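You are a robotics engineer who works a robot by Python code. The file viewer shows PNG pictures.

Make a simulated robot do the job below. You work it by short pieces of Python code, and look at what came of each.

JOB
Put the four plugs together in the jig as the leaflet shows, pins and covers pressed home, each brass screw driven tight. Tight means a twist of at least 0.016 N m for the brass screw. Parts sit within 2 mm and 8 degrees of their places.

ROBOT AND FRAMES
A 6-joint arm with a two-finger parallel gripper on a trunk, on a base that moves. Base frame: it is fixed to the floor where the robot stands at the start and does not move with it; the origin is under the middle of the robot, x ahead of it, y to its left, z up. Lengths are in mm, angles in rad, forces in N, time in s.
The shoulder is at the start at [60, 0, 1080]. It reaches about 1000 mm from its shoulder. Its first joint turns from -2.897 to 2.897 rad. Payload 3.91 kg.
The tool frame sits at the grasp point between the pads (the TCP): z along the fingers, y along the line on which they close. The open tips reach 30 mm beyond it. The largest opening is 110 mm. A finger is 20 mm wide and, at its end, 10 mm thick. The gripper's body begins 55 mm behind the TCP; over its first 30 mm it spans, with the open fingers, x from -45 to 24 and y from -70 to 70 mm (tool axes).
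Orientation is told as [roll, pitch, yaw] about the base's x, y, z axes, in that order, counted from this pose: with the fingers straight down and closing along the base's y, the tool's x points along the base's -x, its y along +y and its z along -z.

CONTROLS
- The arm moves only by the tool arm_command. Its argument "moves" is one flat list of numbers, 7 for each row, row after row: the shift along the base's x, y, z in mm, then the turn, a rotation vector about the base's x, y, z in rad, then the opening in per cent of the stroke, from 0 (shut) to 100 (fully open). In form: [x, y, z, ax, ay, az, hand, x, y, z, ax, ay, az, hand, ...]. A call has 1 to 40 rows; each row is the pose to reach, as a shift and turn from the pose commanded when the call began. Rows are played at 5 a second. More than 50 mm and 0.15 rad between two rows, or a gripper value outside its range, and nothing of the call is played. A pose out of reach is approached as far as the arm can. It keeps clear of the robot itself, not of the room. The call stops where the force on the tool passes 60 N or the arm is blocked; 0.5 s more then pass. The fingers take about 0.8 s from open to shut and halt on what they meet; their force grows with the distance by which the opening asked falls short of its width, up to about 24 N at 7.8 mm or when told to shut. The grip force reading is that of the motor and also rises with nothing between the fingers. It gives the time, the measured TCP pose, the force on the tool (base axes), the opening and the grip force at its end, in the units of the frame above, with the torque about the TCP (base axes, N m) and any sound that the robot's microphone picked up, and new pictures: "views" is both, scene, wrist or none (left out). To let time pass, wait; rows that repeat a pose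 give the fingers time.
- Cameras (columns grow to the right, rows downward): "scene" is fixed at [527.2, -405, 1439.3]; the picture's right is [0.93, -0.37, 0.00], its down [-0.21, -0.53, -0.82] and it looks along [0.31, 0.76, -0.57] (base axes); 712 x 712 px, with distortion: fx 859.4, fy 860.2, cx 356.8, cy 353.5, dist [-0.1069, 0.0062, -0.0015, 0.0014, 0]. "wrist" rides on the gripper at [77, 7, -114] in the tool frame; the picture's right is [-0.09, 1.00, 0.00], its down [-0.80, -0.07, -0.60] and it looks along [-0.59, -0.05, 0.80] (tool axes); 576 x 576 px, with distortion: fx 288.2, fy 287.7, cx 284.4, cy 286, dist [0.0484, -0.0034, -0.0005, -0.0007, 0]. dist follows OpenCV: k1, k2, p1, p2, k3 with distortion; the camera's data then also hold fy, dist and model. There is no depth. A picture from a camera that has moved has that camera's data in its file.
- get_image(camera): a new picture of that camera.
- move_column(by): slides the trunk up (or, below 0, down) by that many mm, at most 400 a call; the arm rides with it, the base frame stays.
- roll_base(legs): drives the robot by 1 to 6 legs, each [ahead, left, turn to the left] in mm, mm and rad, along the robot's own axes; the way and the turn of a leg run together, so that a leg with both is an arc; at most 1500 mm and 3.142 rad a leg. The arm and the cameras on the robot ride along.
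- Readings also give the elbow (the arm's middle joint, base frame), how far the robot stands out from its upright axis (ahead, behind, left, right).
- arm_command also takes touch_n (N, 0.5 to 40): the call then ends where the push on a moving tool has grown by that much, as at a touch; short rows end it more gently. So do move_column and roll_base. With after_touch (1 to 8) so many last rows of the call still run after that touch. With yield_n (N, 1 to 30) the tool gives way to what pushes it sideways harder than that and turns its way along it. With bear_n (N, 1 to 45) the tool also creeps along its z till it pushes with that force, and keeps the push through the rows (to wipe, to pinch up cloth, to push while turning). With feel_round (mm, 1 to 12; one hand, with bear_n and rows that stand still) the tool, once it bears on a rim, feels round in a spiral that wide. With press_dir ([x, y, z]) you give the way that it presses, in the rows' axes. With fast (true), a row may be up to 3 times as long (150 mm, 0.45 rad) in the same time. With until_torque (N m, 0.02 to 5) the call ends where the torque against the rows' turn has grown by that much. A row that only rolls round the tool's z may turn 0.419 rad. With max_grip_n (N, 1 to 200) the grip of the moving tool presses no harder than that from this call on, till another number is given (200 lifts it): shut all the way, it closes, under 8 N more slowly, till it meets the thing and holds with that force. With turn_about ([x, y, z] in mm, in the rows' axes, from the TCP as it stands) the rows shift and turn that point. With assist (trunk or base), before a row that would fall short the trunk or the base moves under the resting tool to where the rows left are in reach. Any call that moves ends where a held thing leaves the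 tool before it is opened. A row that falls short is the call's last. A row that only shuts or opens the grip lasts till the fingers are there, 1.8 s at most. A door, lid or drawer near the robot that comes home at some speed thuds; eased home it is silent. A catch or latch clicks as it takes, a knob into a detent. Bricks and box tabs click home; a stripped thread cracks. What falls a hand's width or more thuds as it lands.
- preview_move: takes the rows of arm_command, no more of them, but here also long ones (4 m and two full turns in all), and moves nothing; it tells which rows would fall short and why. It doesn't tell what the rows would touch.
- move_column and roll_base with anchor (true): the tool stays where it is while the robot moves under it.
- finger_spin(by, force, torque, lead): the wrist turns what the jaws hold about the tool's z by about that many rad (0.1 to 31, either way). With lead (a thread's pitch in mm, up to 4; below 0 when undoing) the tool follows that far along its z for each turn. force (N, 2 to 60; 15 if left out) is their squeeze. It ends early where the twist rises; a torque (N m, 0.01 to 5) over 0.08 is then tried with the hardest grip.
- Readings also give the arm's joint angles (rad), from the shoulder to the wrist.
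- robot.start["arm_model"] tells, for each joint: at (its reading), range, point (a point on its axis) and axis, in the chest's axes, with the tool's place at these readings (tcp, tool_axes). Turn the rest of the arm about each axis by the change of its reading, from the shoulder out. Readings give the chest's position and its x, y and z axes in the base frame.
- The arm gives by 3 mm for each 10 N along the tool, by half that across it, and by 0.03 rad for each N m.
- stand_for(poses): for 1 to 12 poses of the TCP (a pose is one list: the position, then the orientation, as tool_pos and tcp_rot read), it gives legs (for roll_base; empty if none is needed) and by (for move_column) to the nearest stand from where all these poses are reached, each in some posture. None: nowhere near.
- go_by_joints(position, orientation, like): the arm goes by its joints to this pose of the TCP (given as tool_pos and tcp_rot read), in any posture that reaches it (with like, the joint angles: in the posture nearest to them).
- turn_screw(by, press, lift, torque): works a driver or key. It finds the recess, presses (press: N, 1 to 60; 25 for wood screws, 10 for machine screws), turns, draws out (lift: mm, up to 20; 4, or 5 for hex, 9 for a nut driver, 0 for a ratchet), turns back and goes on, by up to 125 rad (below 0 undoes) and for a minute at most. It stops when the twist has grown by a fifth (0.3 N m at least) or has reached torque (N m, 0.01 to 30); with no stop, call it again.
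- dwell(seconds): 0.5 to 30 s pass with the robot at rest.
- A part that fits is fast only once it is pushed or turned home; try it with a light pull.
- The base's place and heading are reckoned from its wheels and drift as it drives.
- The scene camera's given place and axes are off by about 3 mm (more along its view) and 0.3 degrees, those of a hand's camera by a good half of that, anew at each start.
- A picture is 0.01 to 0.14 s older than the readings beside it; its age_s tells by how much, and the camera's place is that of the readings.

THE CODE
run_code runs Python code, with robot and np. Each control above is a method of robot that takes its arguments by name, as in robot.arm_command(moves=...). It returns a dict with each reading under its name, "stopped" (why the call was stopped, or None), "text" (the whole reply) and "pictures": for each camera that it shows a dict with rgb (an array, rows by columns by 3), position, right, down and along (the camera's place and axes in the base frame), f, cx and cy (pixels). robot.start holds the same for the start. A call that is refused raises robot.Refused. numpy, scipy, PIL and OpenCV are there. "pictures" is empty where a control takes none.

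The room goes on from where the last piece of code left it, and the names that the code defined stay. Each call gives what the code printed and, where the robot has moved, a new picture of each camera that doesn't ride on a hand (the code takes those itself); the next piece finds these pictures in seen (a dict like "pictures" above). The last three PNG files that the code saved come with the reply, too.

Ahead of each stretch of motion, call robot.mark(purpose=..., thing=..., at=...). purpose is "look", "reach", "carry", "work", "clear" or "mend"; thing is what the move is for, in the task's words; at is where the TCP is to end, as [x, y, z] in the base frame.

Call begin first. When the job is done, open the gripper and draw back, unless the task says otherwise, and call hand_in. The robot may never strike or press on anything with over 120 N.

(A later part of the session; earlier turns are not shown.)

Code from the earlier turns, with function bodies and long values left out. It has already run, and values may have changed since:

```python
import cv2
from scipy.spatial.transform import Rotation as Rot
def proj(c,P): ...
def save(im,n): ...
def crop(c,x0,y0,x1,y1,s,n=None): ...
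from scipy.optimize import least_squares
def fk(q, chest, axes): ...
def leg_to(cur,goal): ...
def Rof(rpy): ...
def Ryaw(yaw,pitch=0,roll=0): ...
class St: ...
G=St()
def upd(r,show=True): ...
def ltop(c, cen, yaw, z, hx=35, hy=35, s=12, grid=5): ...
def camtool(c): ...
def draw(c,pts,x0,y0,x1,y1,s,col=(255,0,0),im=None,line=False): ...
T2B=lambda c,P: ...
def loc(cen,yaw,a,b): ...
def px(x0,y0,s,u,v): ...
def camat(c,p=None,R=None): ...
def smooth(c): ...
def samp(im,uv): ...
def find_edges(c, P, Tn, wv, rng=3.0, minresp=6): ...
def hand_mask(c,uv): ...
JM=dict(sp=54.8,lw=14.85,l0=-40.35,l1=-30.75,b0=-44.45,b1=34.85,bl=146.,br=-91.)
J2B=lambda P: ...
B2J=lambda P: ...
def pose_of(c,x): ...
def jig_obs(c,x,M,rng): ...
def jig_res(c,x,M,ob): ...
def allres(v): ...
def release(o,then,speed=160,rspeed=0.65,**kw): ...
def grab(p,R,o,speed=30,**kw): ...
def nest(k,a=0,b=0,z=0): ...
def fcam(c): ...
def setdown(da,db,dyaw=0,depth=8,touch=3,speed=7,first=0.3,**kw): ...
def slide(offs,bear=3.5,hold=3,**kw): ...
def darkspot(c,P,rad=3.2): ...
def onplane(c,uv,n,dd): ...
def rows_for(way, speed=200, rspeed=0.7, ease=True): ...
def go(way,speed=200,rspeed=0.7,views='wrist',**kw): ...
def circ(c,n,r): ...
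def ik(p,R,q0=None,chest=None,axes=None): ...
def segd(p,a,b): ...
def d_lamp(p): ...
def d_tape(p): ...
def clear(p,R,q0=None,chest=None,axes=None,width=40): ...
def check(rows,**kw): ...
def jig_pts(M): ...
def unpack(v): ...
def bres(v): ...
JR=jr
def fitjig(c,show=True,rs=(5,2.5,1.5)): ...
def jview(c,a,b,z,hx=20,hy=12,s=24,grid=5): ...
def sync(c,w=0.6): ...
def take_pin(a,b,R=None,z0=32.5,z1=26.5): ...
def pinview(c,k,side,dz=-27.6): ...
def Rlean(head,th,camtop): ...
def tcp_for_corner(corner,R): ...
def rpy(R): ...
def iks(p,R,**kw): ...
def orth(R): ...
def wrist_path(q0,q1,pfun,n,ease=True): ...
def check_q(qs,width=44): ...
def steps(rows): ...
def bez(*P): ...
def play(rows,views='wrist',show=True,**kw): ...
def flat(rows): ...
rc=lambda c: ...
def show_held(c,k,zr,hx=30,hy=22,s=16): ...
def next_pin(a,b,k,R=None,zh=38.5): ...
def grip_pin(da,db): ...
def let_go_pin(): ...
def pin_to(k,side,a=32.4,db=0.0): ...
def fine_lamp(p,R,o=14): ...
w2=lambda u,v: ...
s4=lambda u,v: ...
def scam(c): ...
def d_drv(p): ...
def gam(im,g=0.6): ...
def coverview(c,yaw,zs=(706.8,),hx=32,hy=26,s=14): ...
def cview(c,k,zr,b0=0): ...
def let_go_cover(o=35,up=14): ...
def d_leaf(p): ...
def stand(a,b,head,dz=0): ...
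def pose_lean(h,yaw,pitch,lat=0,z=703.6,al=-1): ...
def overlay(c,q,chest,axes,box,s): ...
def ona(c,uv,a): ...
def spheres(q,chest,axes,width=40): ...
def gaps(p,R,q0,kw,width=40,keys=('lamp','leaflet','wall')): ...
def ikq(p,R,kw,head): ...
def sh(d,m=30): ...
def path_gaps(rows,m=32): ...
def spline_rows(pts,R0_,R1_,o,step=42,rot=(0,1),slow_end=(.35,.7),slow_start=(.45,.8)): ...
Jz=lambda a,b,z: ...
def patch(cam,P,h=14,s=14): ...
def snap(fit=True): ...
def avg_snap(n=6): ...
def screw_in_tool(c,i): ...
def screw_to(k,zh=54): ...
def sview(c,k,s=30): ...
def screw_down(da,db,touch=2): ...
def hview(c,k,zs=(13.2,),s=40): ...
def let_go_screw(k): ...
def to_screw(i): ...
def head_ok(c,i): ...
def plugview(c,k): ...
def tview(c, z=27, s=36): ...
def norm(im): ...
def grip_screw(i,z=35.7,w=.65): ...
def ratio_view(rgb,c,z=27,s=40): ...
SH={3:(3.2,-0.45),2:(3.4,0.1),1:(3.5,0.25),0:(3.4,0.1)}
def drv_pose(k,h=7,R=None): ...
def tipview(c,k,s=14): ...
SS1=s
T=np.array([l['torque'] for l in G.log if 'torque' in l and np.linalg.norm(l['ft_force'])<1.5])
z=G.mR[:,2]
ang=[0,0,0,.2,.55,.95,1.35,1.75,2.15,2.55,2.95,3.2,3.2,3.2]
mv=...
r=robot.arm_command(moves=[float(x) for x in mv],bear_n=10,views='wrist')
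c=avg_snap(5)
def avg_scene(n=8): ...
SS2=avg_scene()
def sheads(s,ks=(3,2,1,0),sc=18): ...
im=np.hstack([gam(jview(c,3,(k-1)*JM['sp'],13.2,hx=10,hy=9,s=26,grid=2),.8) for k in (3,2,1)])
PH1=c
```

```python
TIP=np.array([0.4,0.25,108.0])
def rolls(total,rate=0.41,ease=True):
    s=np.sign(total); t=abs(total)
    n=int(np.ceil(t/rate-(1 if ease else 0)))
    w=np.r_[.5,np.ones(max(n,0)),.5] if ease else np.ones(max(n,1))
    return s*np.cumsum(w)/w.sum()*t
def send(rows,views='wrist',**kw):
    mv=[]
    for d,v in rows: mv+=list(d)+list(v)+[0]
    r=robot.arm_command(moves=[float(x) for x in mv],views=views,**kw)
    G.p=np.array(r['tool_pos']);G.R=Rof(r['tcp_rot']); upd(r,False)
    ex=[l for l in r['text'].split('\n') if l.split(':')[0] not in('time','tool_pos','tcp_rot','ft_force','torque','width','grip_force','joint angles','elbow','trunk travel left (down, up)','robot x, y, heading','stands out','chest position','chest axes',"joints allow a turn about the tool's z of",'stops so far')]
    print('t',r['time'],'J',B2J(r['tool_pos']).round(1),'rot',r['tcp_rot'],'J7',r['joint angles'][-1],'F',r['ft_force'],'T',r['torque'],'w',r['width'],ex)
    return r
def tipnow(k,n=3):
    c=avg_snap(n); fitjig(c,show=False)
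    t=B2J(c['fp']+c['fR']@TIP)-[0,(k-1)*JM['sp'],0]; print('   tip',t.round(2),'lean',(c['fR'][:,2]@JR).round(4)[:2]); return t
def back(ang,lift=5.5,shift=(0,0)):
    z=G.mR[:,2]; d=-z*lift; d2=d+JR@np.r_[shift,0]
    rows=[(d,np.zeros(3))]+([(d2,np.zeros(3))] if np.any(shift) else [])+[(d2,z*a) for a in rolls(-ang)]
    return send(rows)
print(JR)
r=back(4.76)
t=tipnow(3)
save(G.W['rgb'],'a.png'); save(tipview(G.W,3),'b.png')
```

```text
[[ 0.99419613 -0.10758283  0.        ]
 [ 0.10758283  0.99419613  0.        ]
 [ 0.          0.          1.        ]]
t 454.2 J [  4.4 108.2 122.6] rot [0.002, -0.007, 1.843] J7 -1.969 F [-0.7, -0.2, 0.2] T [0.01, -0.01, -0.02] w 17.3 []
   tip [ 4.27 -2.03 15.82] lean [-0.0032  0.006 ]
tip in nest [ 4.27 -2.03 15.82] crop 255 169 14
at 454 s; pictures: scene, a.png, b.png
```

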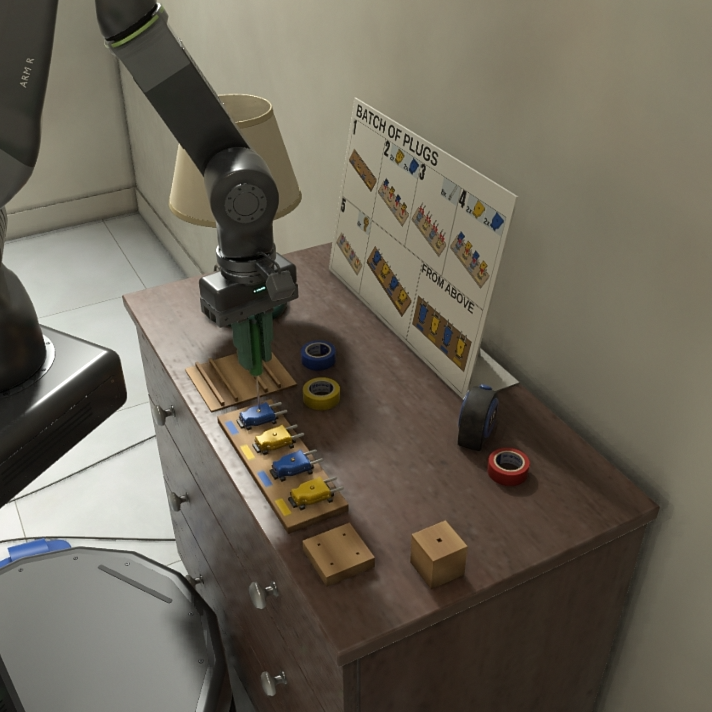

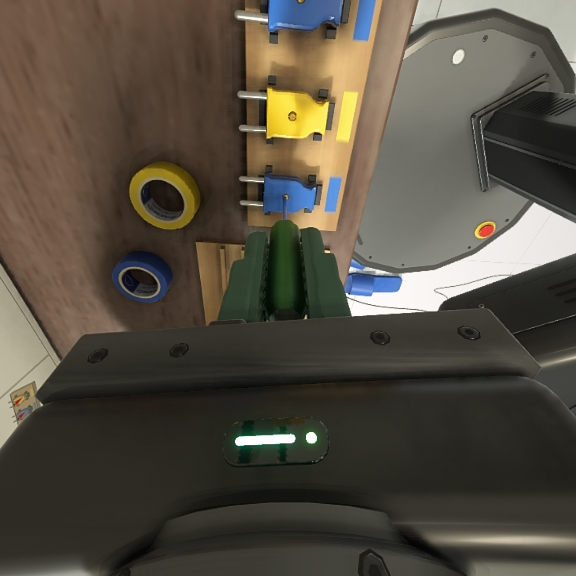

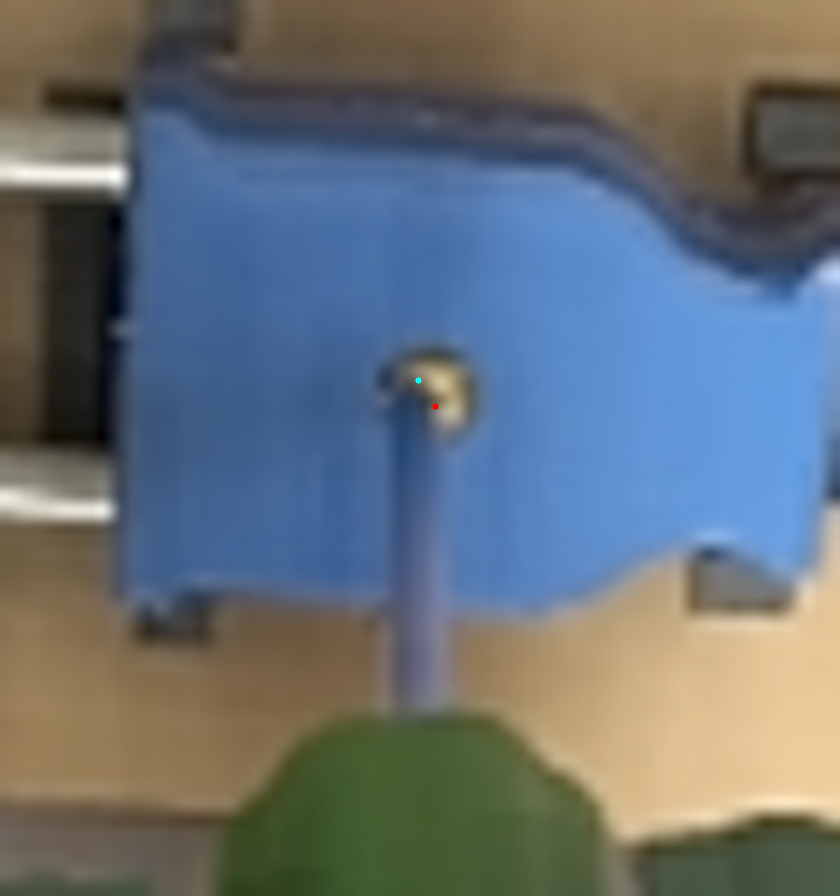

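```python
P1,P2,P3=G.pics[-3],G.pics[-2],G.pics[-1]
for c in (P1,P2,P3): print(rpy(c['tR']),'lean read',(c['tR'][:,2]@JR).round(4),'fit',(c['fR'][:,2]@JR).round(4),'tcp read',B2J(c['tp']).round(2),'fit',B2J(c['fp']).round(2))
z1=P1['tR'][:,2]; z2=P2['tR'][:,2]
Q1=Rot.from_rotvec(z1*3.2).as_matrix(); Q2=Rot.from_rotvec(-z2*4.76).as_matrix()
def chain(x):
    R=Rot.from_rotvec(JR@np.r_[x,0]).as_matrix()@P1['tR']; return [R,Q1@R,Q2@Q1@R]
for key in ('tR','fR'):
    o=least_squares(lambda x:np.concatenate([((R[:,2]-c[key][:,2])@JR)[:2] for R,c in zip(chain(x),(P1,P2,P3))]),[0,0])
    print(key,o.x,o.fun.round(4),'now lean',(chain(o.x)[2][:,2]@JR).round(4))
# scatter of true pose about the commanded one in earlier free-air pictures
E=np.array([np.r_[c['x'][:3]@JR,c['x'][3:]@JR] for c in G.pics[:167] if 'x' in c]); print(len(E),np.median(E,0).round(4),(1.48*np.median(abs(E-np.median(E,0)),0)).round(4))
E2=np.array([np.r_[(c['fp']-c['tp'])@JR,Rot.from_matrix(c['fR']@c['tR'].T).as_rotvec()@JR] for c in G.pics[:167] if 'x' in c]); print(np.median(E2,0).round(4),(1.48*np.median(abs(E2-np.median(E2,0)),0)).round(4))
```

```text
[0.01200000000000001, -0.004999999999999893, 0.29100000000000004] lean read [ 0.0027  0.0127 -0.9999] fit [ 0.001   0.0097 -1.    ] tcp read [  4.88 109.06 120.61] fit [  4.1  107.52 121.27]
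[-0.013000000000000123, -0.0020000000000000018, -2.9129999999999994] lean read [-0.0036  0.0127 -0.9999] fit [ 6.000e-04  1.060e-02 -9.999e-01] tcp read [  3.65 108.89 119.91] fit [  3.56 108.11 120.14]
[0.0020000000000000018, -0.006999999999999895, 1.8430000000000002] lean read [-0.0031  0.0066 -1.    ] fit [-0.0032  0.006  -1.    ] tcp read [  4.38 108.2  122.61] fit [  4.8  107.53 123.82]
tR [ 0.00010869 -0.00215204] [ 0.0022  0.0001  0.0041  0.0001 -0.0002  0.002 ] now lean [-0.0033  0.0085 -1.    ]
fR [-2.59466405e-04  4.70628290e-05] [0.0017 0.0028 0.0022 0.0024 0.0003 0.0003] now lean [-0.0029  0.0063 -1.    ]
110 [-0.0873 -0.086   0.1043  0.0015  0.0019  0.0018] [0.6264 0.6322 0.906  0.004  0.0035 0.0022]
[ 1.088e-01 -2.920e-02  3.427e-01  0.000e+00  2.000e-04  3.000e-04] [0.7011 0.7812 0.6657 0.0019 0.0013 0.001 ]
at 454 s; pictures: none, as the robot has not moved
```

```python
def fwd(ang,shift=(0,0),rate=0.41,press=10,tq=0.02,pre=3,post=2):
    z=G.mR[:,2]; d=JR@np.r_[shift,0]
    rows=[(d,np.zeros(3))]*pre+[(d,z*a) for a in rolls(ang,rate)]; rows+=[rows[-1]]*post
    kw=dict(bear_n=press)
    if tq: kw['until_torque']=tq
    return send(rows,**kw)
r=fwd(4.76,(-.7,.9)); print(r['stopped'])
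t=tipnow(3)
save(tipview(G.W,3),'b.png')
```

```text
t 458.2 J [  3.2 108.6 121.4] rot [-0.018, 0.004, -2.912] J7 2.754 F [0.0, 1.6, 11.1] T [0.16, -0.07, 0.01] w 17.3 ['mean force: [0.58, 1.25, 10.59]']
None
   tip [ 4.68 -0.35 12.93] lean [0.0057 0.0163]
tip in nest [ 4.68 -0.35 12.93] crop 254 170 14
at 458 s; pictures: scene, b.png
```

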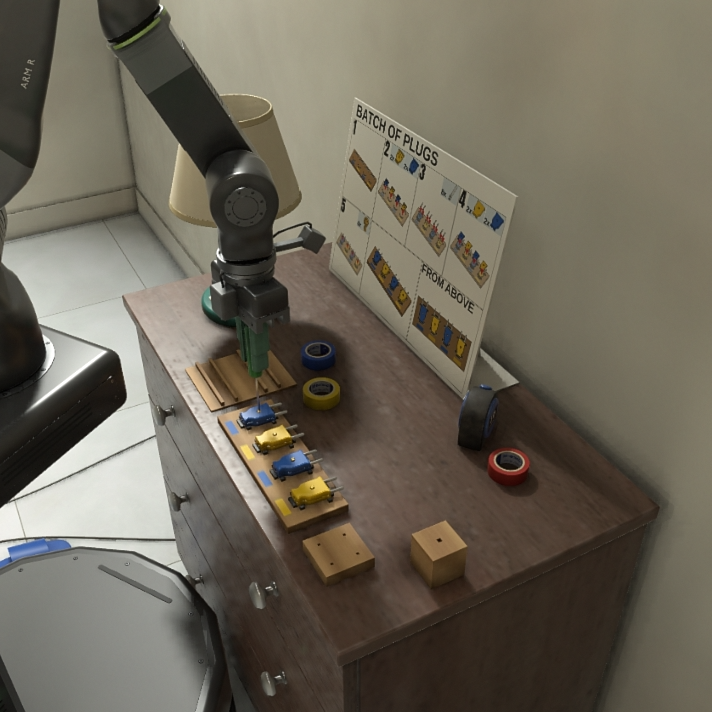

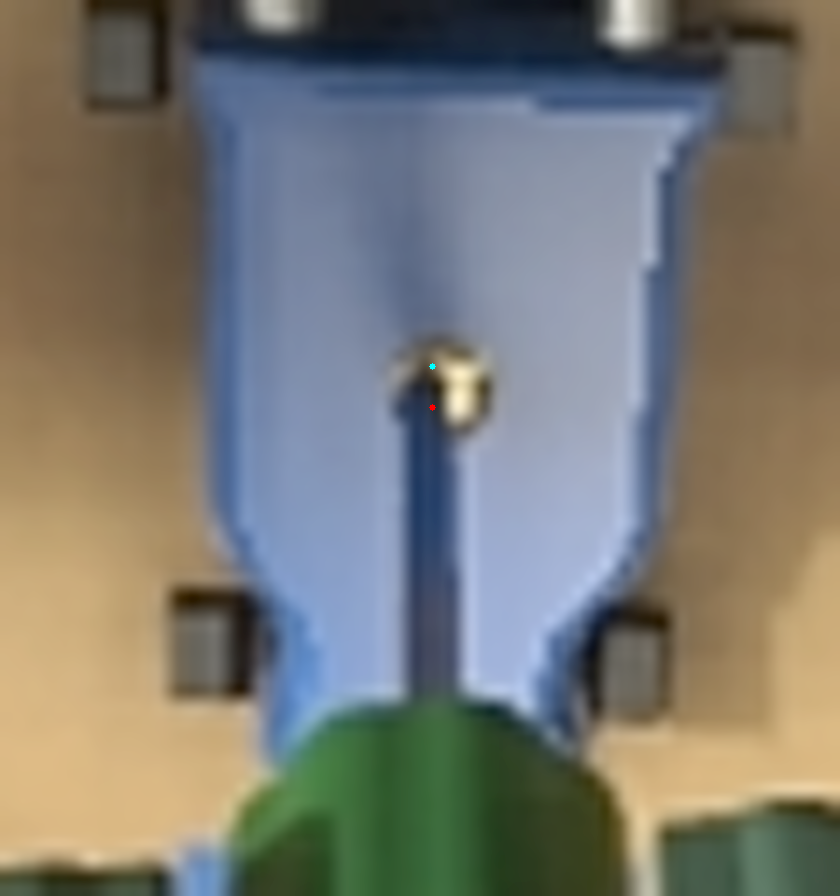

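```python
robot.mark(purpose='mend',thing='screwdriver over the brass screw of the left blue plug',at=[float(x) for x in drv_pose(3,4)])
PH2=G.W
# commanded pose as estimated: lean (-0.002,0.008), tcp (3.8,108.5); stand the tool upright about its tip while lifting
z=G.mR[:,2]
fix=JR@np.array([-0.008,-0.002,0])      # takes the lean out
d=np.array([0,0,7.0]); d2=d+JR@np.array([-0.1,0.7,1.5])
Rf=Rot.from_rotvec(fix)
rows=[(d,np.zeros(3)),(d2,fix)]+[(d2,(Rot.from_rotvec([0,0,a])*Rf).as_rotvec()) for a in rolls(3.02)]
print((Rf.as_matrix()@JR@np.array([-.002,.008,-1]))@JR)
r=send(rows)
t=tipnow(3,6)
c=G.W
save(tipview(c,3),'b.png')
im=np.hstack([gam(jview(cc,3,2*JM['sp'],13.2,hx=10,hy=7,s=24,grid=2),.8) for cc in (G.pics[166],PH1,PH2,c)])
save(im,'a.png')
```

```text
[ 4.53330251e-08 -1.81332100e-07 -1.00003400e+00]
t 460.8 J [  2.5 108.9 126.8] rot [0.002, 0.0, 0.107] J7 -0.222 F [0.5, -0.7, -0.2] T [0.0, -0.06, 0.01] w 17.3 []
   tip [ 2.98 -1.24 18.52] lean [ 0.0006 -0.0003]
tip in nest [ 2.98 -1.24 18.52] crop 255 166 14
at 461 s; pictures: scene, b.png, a.png
```

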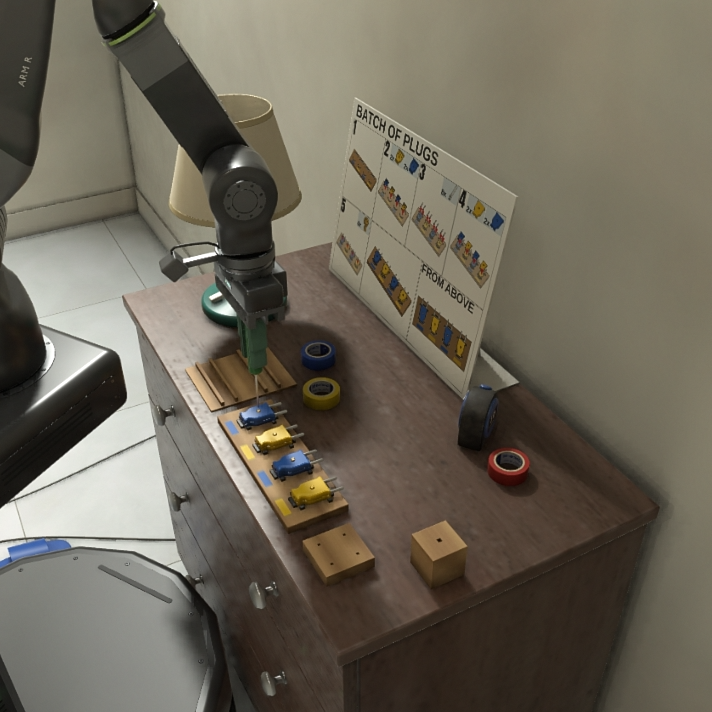

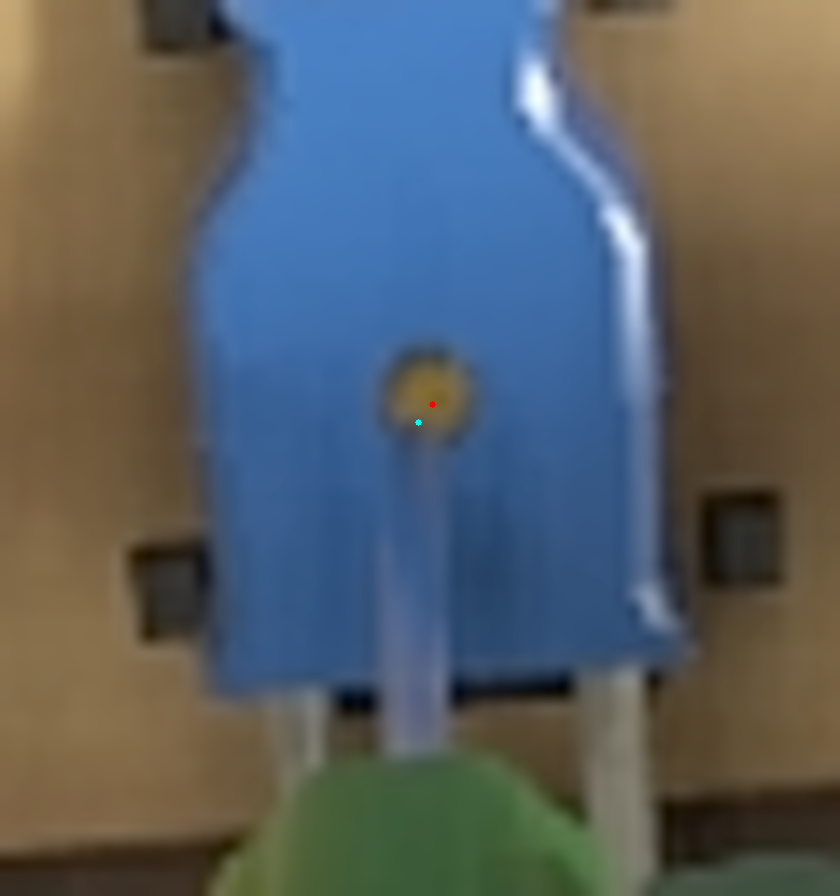

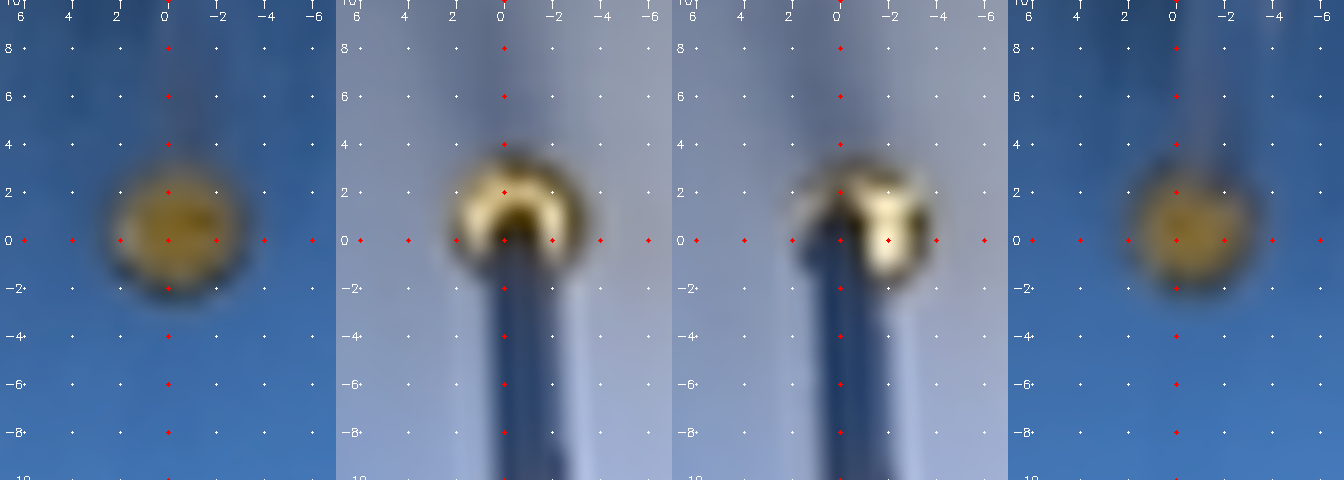

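```python
robot.mark(purpose='work',thing='brass screw of the left blue plug',at=[float(x) for x in drv_pose(3,-5)])
def tscrew(k,by=100,press=10,lift=4,torque=0.025):
    r=robot.turn_screw(by=by,press=press,lift=lift,torque=torque)
    G.p=np.array(r['tool_pos']);G.R=Rof(r['tcp_rot']); upd(r,False)
    ex=[l for l in r['text'].split('\n') if l.split(':')[0] not in('time','tool_pos','tcp_rot','ft_force','torque','width','grip_force','joint angles','elbow','trunk travel left (down, up)','robot x, y, heading','stands out','chest position','chest axes',"joints allow a turn about the tool's z of")]
    print('t',r['time'],'J',B2J(r['tool_pos']).round(1),'rot',r['tcp_rot'],'J7',r['joint angles'][-1],'F',r['ft_force'],'T',r['torque'],'w',r['width'],ex)
    snap(False); tipnow(k,5); save(tipview(G.W,k),'b.png'); return r
r=tscrew(3)
```

```text
t 523.7 J [  2.3 109.4 120.1] rot [0.002, -0.002, 0.195] J7 -0.307 F [0.0, 0.2, -0.2] T [0.02, -0.01, -0.02] w 17.3 ['mean force: [-0.15, 0.27, 3.45]', 'stops so far: 1, the hardest at 102 N', 'turned: 0.0', 'stopped: the bit has found no recess']
   tip [ 2.46 -0.31 12.32] lean [ 0.0009 -0.0017]
tip in nest [ 2.46 -0.31 12.32] crop 254 169 14
at 524 s; pictures: scene, b.png
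```

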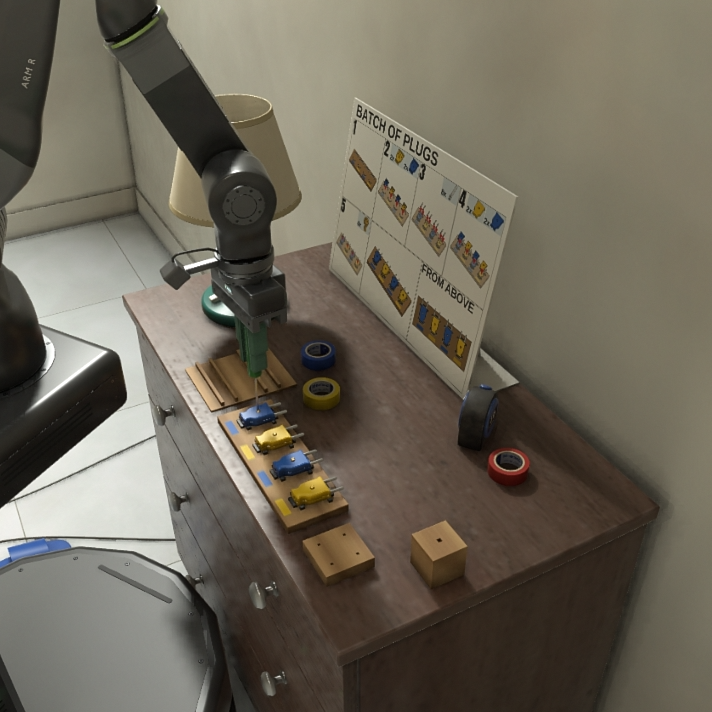

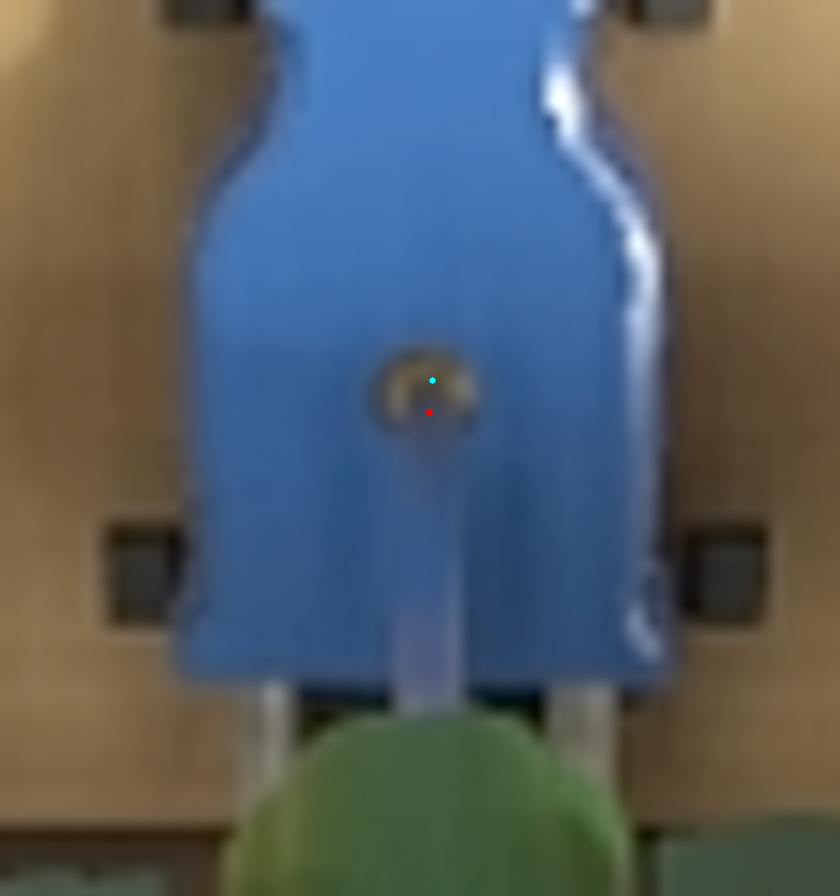

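```python
PH3=G.W
robot.mark(purpose='work',thing='brass screw of the left blue plug',at=[float(x) for x in G.mp])
r=fwd(3.14,pre=2); print(r['stopped'])
t=tipnow(3,5); PH4=G.W
save(tipview(G.W,3),'b.png')
im=np.hstack([gam(jview(cc,3,2*JM['sp'],13.2,hx=10,hy=7,s=24,grid=2),.8) for cc in (P1,PH3,PH1,PH4)])
save(im,'a.png')
```

```text
t 526.6 J [  2.6 108.4 118.6] rot [-0.01, -0.003, -2.942] J7 2.812 F [0.2, -0.5, 10.4] T [-0.02, 0.07, -0.01] w 17.3 ['mean force: [-0.94, 0.15, 11.14]']
None
   tip [ 3.13 -1.14 11.24] lean [-0.0004  0.0054]
tip in nest [ 3.13 -1.14 11.24] crop 253 169 14
at 527 s; pictures: scene, b.png, a.png
```

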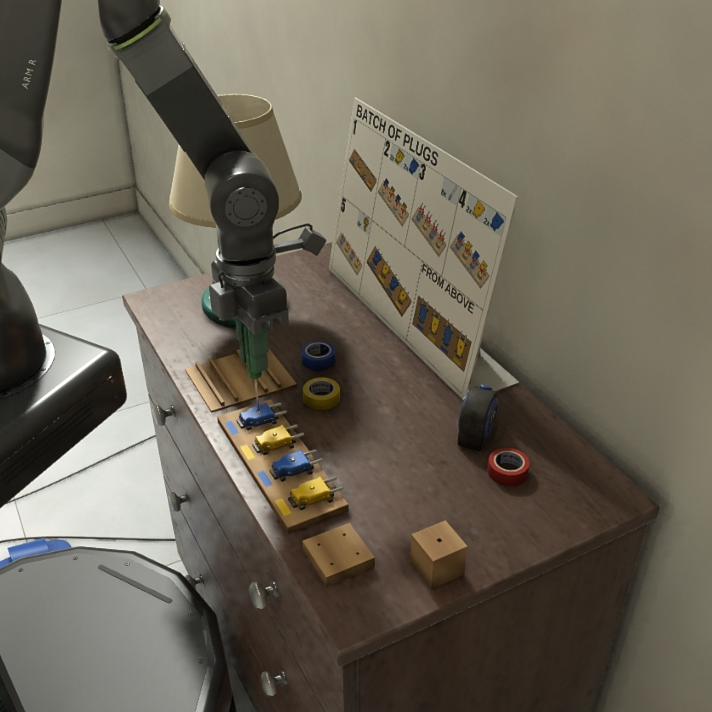

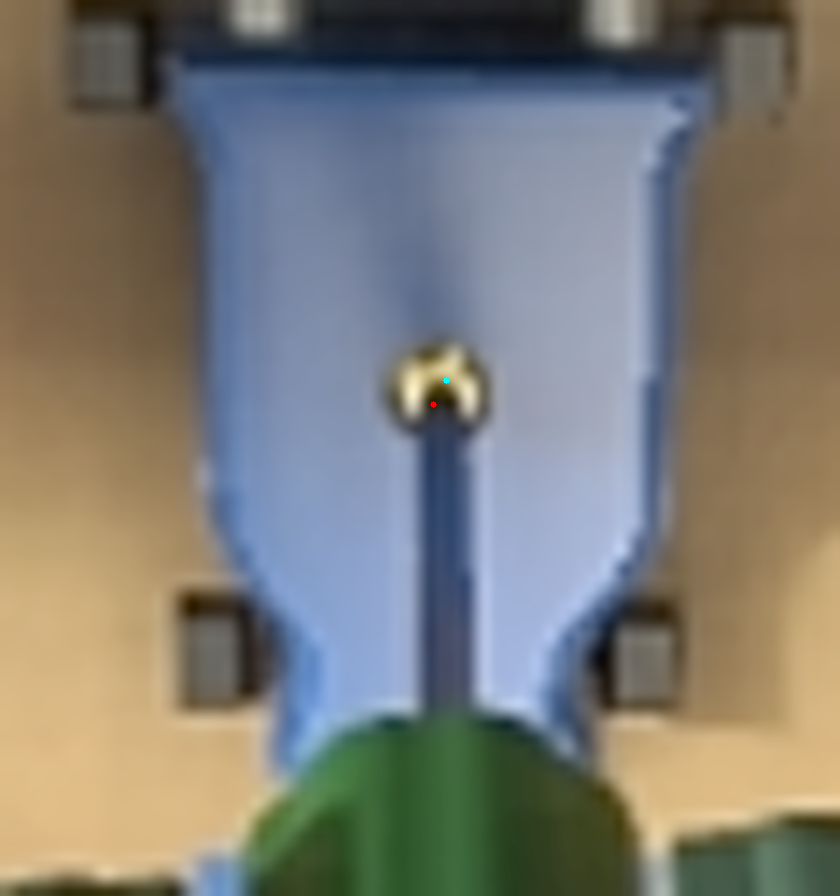

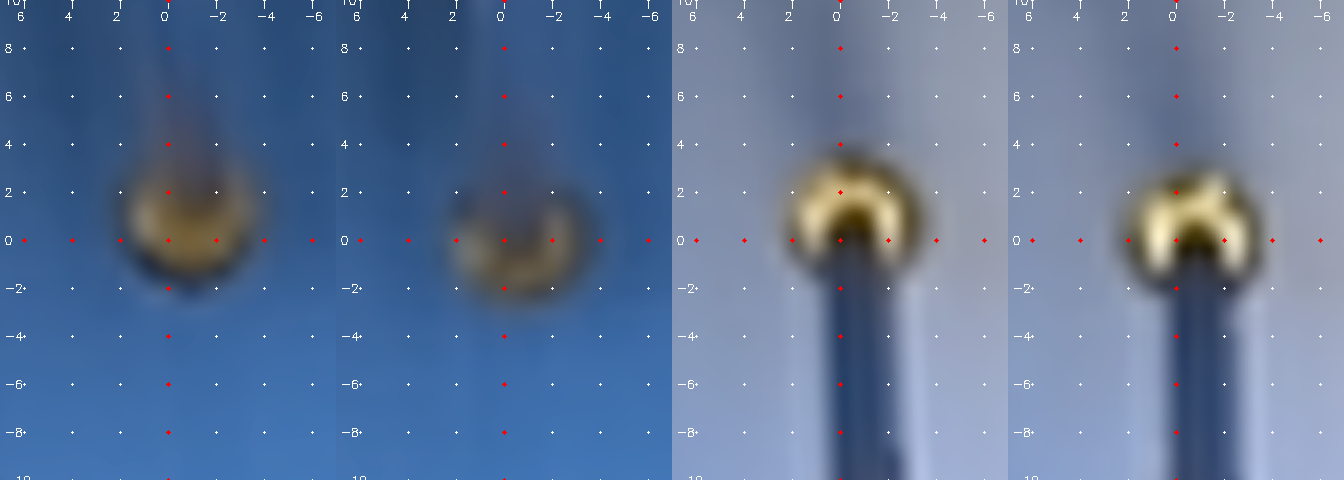

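```python
EZ=np.array([0,0,1.])
def back(ang,lift=5.5,shift=(0,0),lean=(0,0)):
    # lean: change of the tool's lean (jig axes), made about the tip
    lean=np.array(lean,float); Rf=Rot.from_rotvec(JR@np.array([lean[1],-lean[0],0]))
    d=EZ*lift; d2=d+JR@np.r_[np.array(shift)-108*lean,0]
    rows=[(d2,Rf.as_rotvec())]; prev=np.zeros(3)
    for a in rolls(ang):
        v=(Rot.from_rotvec(EZ*a)*Rf).as_rotvec(); n=np.linalg.norm(v); alt=v*(1-2*np.pi/n)
        if np.linalg.norm(alt-prev)<np.linalg.norm(v-prev): v=alt
        prev=v; rows.append((d2,v))
    return send(rows)
print((Rot.from_rotvec(JR@np.array([.003,-.004,0])).as_matrix()@JR@np.array([0,0,-1]))@JR)
r=back(4.76,lean=(-.004,-.003),shift=(-.1,.3))
t=tipnow(3,5); c=G.W
def holeview(c,k,s=30): 
    t=c['fp']+c['fR']@TIP
    im=gam(jview(c,3,(k-1)*JM['sp'],13.2,hx=8,hy=8,s=s,grid=2),.8).copy()
    q=B2J(t)-[3,(k-1)*JM['sp'],0]; cv2.circle(im,(int((8-q[1])*s),int((8-q[0])*s)),4,(0,255,255),-1); return im
save(holeview(c,3),'a.png'); save(tipview(c,3),'b.png')
```

```text
[ 0.00399998  0.00299999 -0.9999875 ]
t 529.8 J [  3.  110.3 121.4] rot [0.007, -0.006, 1.818] J7 -1.936 F [0.4, 0.4, 0.0] T [-0.01, 0.0, 0.04] w 17.3 []
   tip [ 2.69 -0.37 14.07] lean [-0.0079  0.0048]
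tip in nest [ 2.69 -0.37 14.07] crop 253 168 14
at 530 s; pictures: scene, a.png, b.png
```

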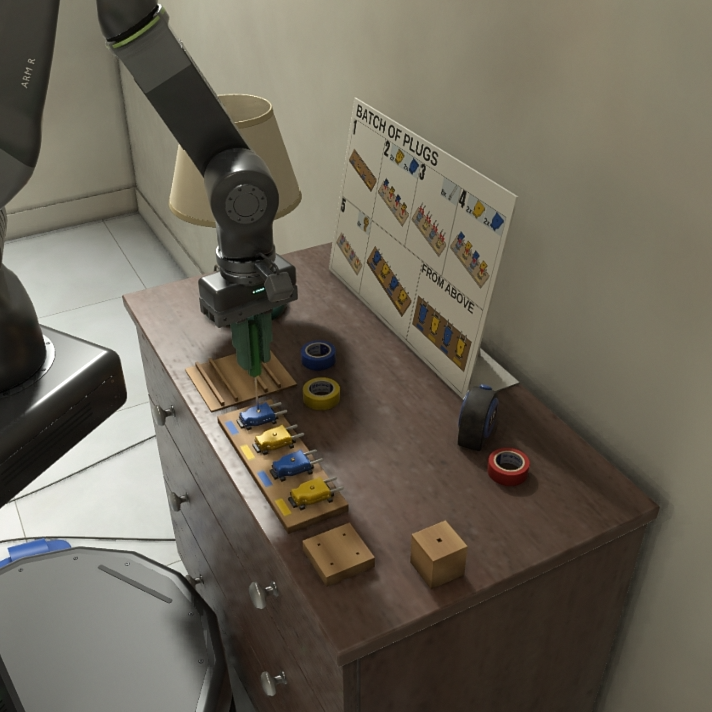

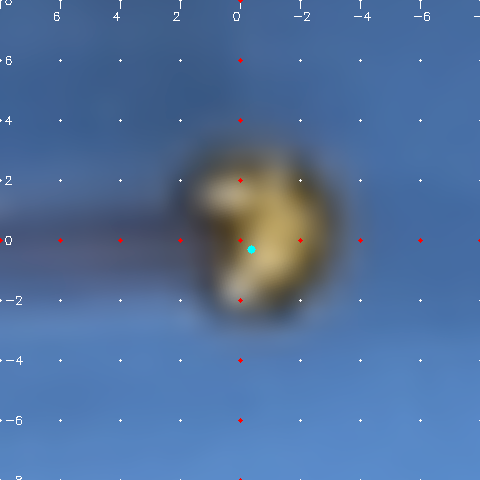

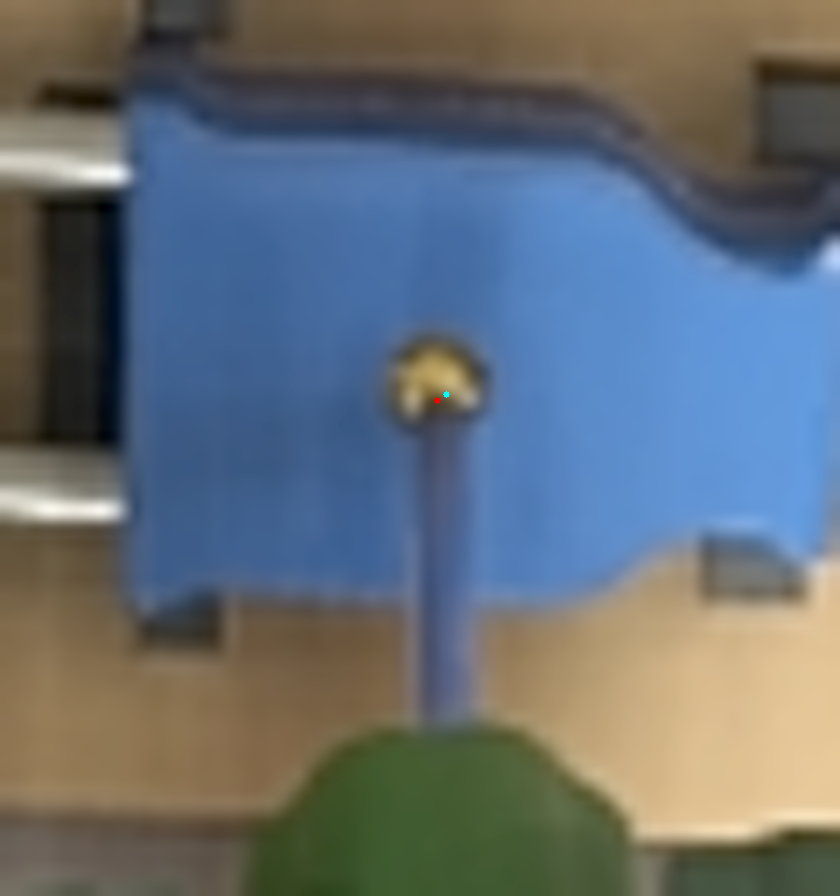

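```python
def seat(shift=(0,0),ang=1.56,press=3.5,rad=1.2,tq=0.02):
    d=JR@np.r_[shift,0]; rr=np.array([.35,.5,.65,.8,.9,1,1,1,1,.9,.5,0])*rad
    rows=[(d,np.zeros(3))]
    for i,q in enumerate(rr):
        th=-i*np.pi/3
        rows.append((d+JR@np.array([q*np.cos(th),q*np.sin(th),0]),-EZ*ang*(i+1)/len(rr)))
    return send(rows,bear_n=press,until_torque=tq)
r=seat((.3,-.1)); print(r['stopped'])
t=tipnow(3,4); c=G.W
save(holeview(c,3),'a.png')
```

```text
t 532.8 J [  2.2 109.7 119.5] rot [0.002, -0.002, 0.252] J7 -0.367 F [0.1, -0.2, 3.3] T [0.04, 0.07, 0.02] w 17.3 []
None
   tip [ 3.31  0.07 11.86] lean [0.0016 0.0002]
at 533 s; pictures: scene, a.png
```

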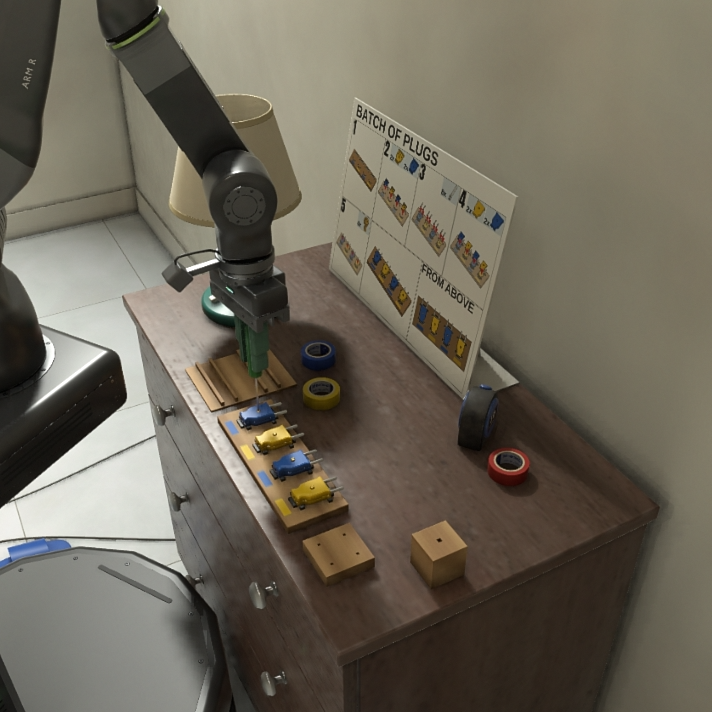

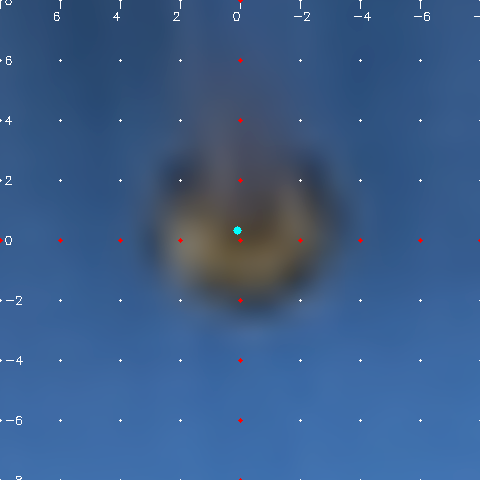

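```python
def fwd(ang,shift=(0,0),rate=0.41,press=10,tq=0.02,pre=1,post=0):
    d=JR@np.r_[shift,0]
    rows=[(d,np.zeros(3))]*pre+[(d,-EZ*a) for a in rolls(ang,rate)]; rows+=[rows[-1]]*post
    kw=dict(bear_n=press)
    if tq: kw['until_torque']=tq
    return send(rows,**kw)
r=fwd(3.2,rate=.2); print(r['stopped'])
t=tipnow(3,4); c=G.W
save(holeview(c,3),'a.png')
```

```text
t 536.9 J [  3.5 110.5 119.8] rot [0.003, -0.007, -2.949] J7 2.854 F [0.2, 0.2, 11.5] T [-0.02, 0.02, 0.02] w 17.3 []
None
   tip [ 3.66 -0.72 11.03] lean [-0.0044 -0.0043]
at 537 s; pictures: scene, a.png
```

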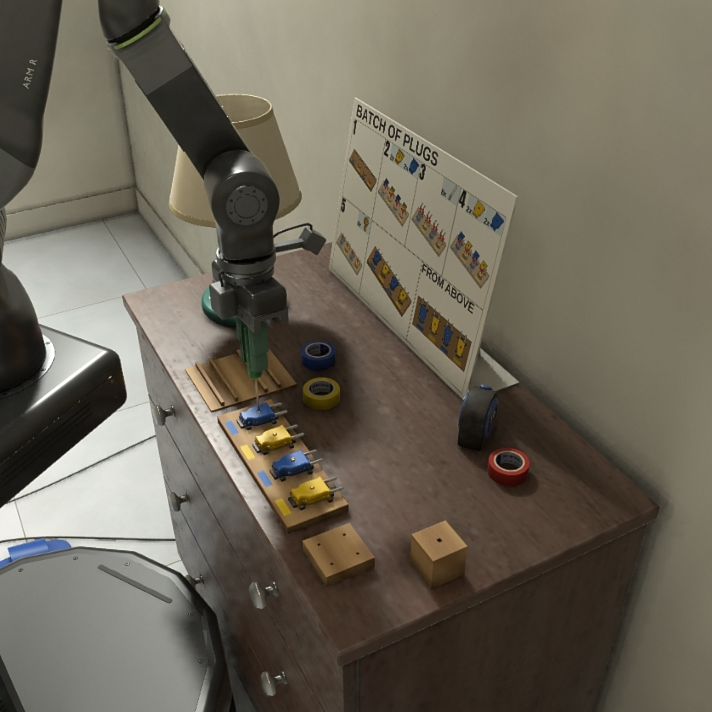

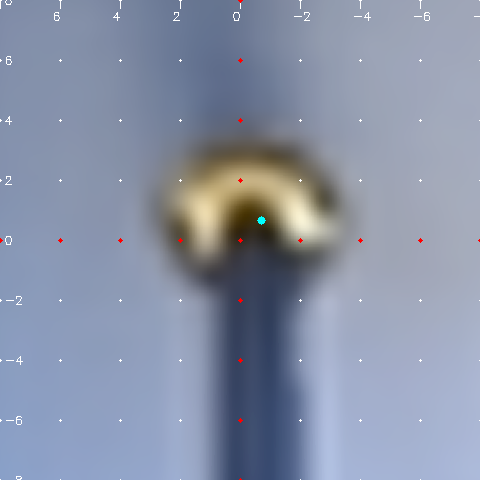

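```python
def twist(n=12,dt=.5,show=True):
    rs=[robot.dwell(seconds=dt) for i in range(n)]
    T=np.array([q['torque'] for q in rs]); F=np.array([q['ft_force'] for q in rs])
    if show: print('Tz',T[:,2],'mean',T.mean(0).round(4),'sd',T.std(0).round(3),'F',F.mean(0).round(2))
    return T,rs[-1]
T,q=twist(10); print(q['text'])
PH5=G.W
save(np.hstack([gam(crop(cc,266,190,304,240,9),.8) for cc in (PH1,PH2,PH4,PH5)]),'a.png')
```

```text
Tz [-0.01  0.    0.    0.04  0.01  0.    0.02 -0.01  0.    0.01] mean [0.016 0.044 0.006] sd [0.018 0.017 0.014] F [-0.38  0.29 10.56]
time: 542.2
tool_pos: [732.1, 465.4, 831.8]
tcp_rot: [0.002, -0.008, -2.948]
ft_force: [0.0, -0.3, 10.0]
mean force: [-0.38, -0.12, 10.54]
torque: [0.01, 0.09, 0.01]
width: 17.3
grip_force: 24.1
joint angles: [0.801, 0.625, 0.0, 2.046, -0.009, 0.48, 2.85]
elbow: [622.6, 543.0, 1379.8]
trunk travel left (down, up): [-417.0, 123.0]
robot x, y, heading: [366.7, 528.4, 0.691]
stands out: [349.0, 280.0, 280.0, 350.0]
chest position: [366.6, 527.5, 1002.4]
chest axes: [[0.7679, 0.6406, 0.0], [-0.6406, 0.7679, 0.0006], [0.0004, -0.0005, 1.0]]
stops so far: 1, the hardest at 102 N
at 542 s; pictures: scene, a.png
```

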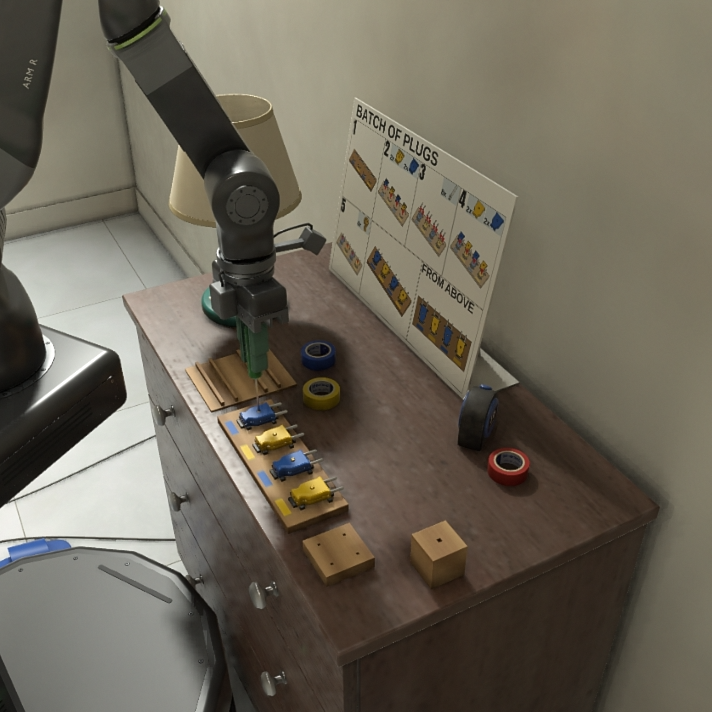

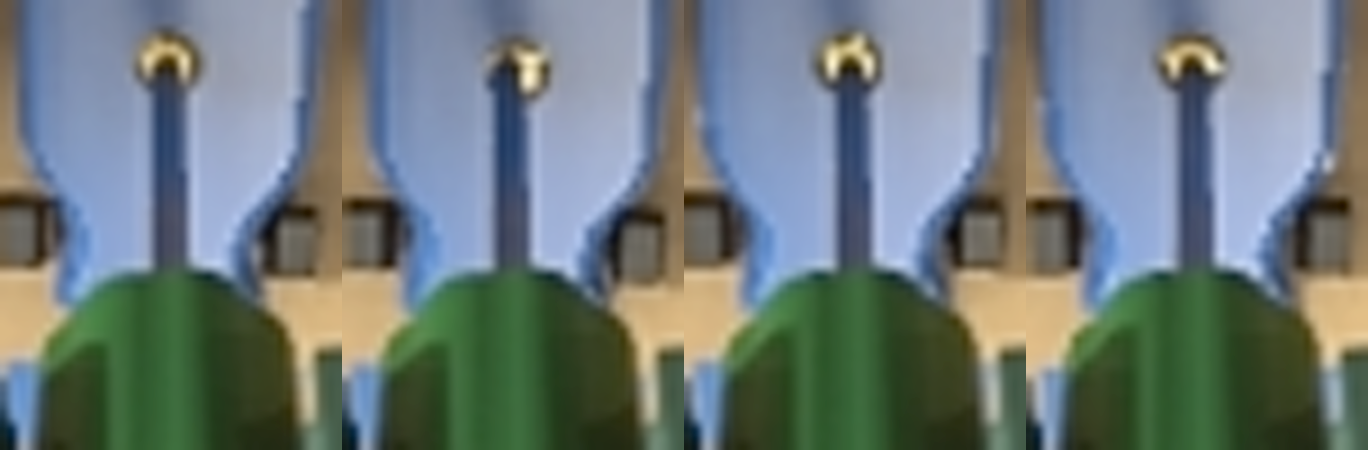

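```python
HO={3:np.array([3.4,-.3]),2:np.array([3.4,.1]),1:np.array([3.5,.2]),0:np.array([3.4,.1])}
def stroke(k,rate=.2,gain=.6):
    back(4.76); t=tipnow(k,2)
    r=seat(-gain*(t[:2]-HO[k])); t1=tipnow(k,3); ims=[holeview(G.W,k,24)]
    if r['stopped']: print(r['stopped']); save(ims[0],'a.png'); return r
    r=fwd(3.2,rate=rate); t2=tipnow(k,3); ims.append(holeview(G.W,k,24)); print(r['stopped'])
    save(np.hstack(ims),'a.png'); return r
r=stroke(3)
```

```text
t 545.6 J [  4.  109.9 120.8] rot [0.003, -0.005, 1.816] J7 -1.936 F [0.5, -0.5, 0.0] T [0.03, 0.0, -0.02] w 17.3 []
   tip [ 3.85 -0.42 13.51] lean [-0.004   0.0051]
t 548.7 J [  3.5 110.8 118.8] rot [-0.001, -0.004, 0.252] J7 -0.356 F [-0.3, -0.8, 4.3] T [-0.02, 0.06, 0.01] w 17.3 []
   tip [ 3.78  0.61 11.3 ] lean [ 0.0033 -0.0038]
t 553.0 J [  4.1 109.5 118.7] rot [-0.003, -0.01, -2.904] J7 2.801 F [-0.2, 0.4, 1.6] T [-0.01, 0.09, -0.02] w 17.3 ['stopped in row 18: the torque grew by the amount asked; the commanded pose is now the measured one']
   tip [ 3.67 -0.62 10.71] lean [-0.0074 -0.0017]
stopped in row 18: the torque grew by the amount asked; the commanded pose is now the measured one
at 553 s; pictures: scene, a.png
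```

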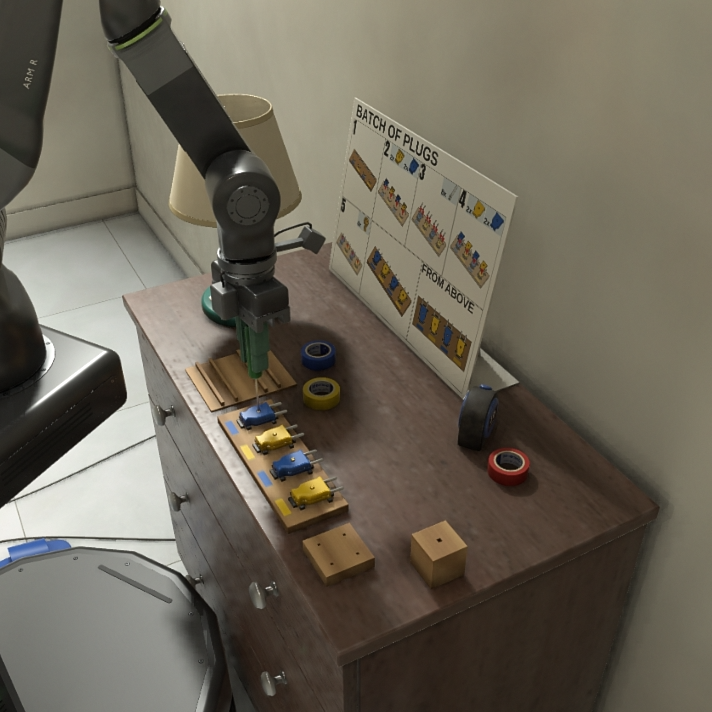

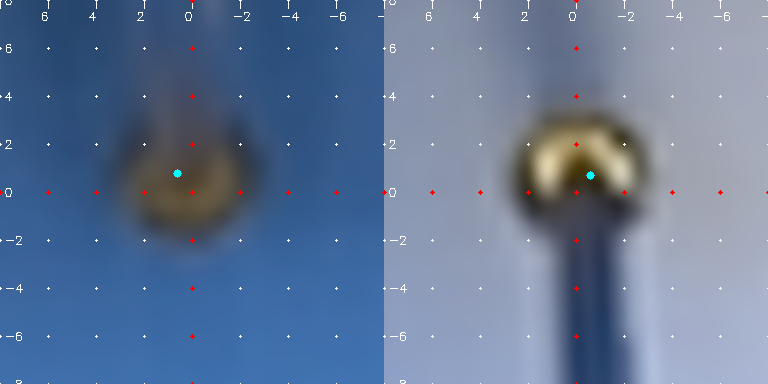

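```python
T,q=twist(16)
print(G.last['text'])
```

```text
Tz [-0.01  0.    0.01 -0.02 -0.03 -0.04  0.    0.01  0.   -0.02 -0.02 -0.01
 -0.01  0.02  0.03 -0.01] mean [ 0.0025  0.0756 -0.0062] sd [0.021 0.02  0.018] F [-0.82  0.23  2.31]
time: 553.0
tool_pos: [733.3, 465.7, 831.5]
tcp_rot: [-0.003, -0.01, -2.904]
ft_force: [-0.2, 0.4, 1.6]
torque: [-0.01, 0.09, -0.02]
width: 17.3
grip_force: 24.0
joint angles: [0.803, 0.625, 0.0, 2.042, -0.005, 0.485, 2.801]
elbow: [622.3, 547.3, 1380.2]
joints allow a turn about the tool's z of: [0.175, -5.76]
trunk travel left (down, up): [-417.0, 123.0]
robot x, y, heading: [366.7, 528.4, 0.691]
stands out: [350.0, 280.0, 280.0, 347.0]
chest position: [367.0, 527.5, 1002.2]
chest axes: [[0.7679, 0.6406, -0.0003], [-0.6406, 0.7679, 0.0009], [0.0008, -0.0005, 1.0]]
stops so far: 1, the hardest at 102 N
stopped in row 18: the torque grew by the amount asked; the commanded pose is now the measured one
at 561 s; pictures: scene
```

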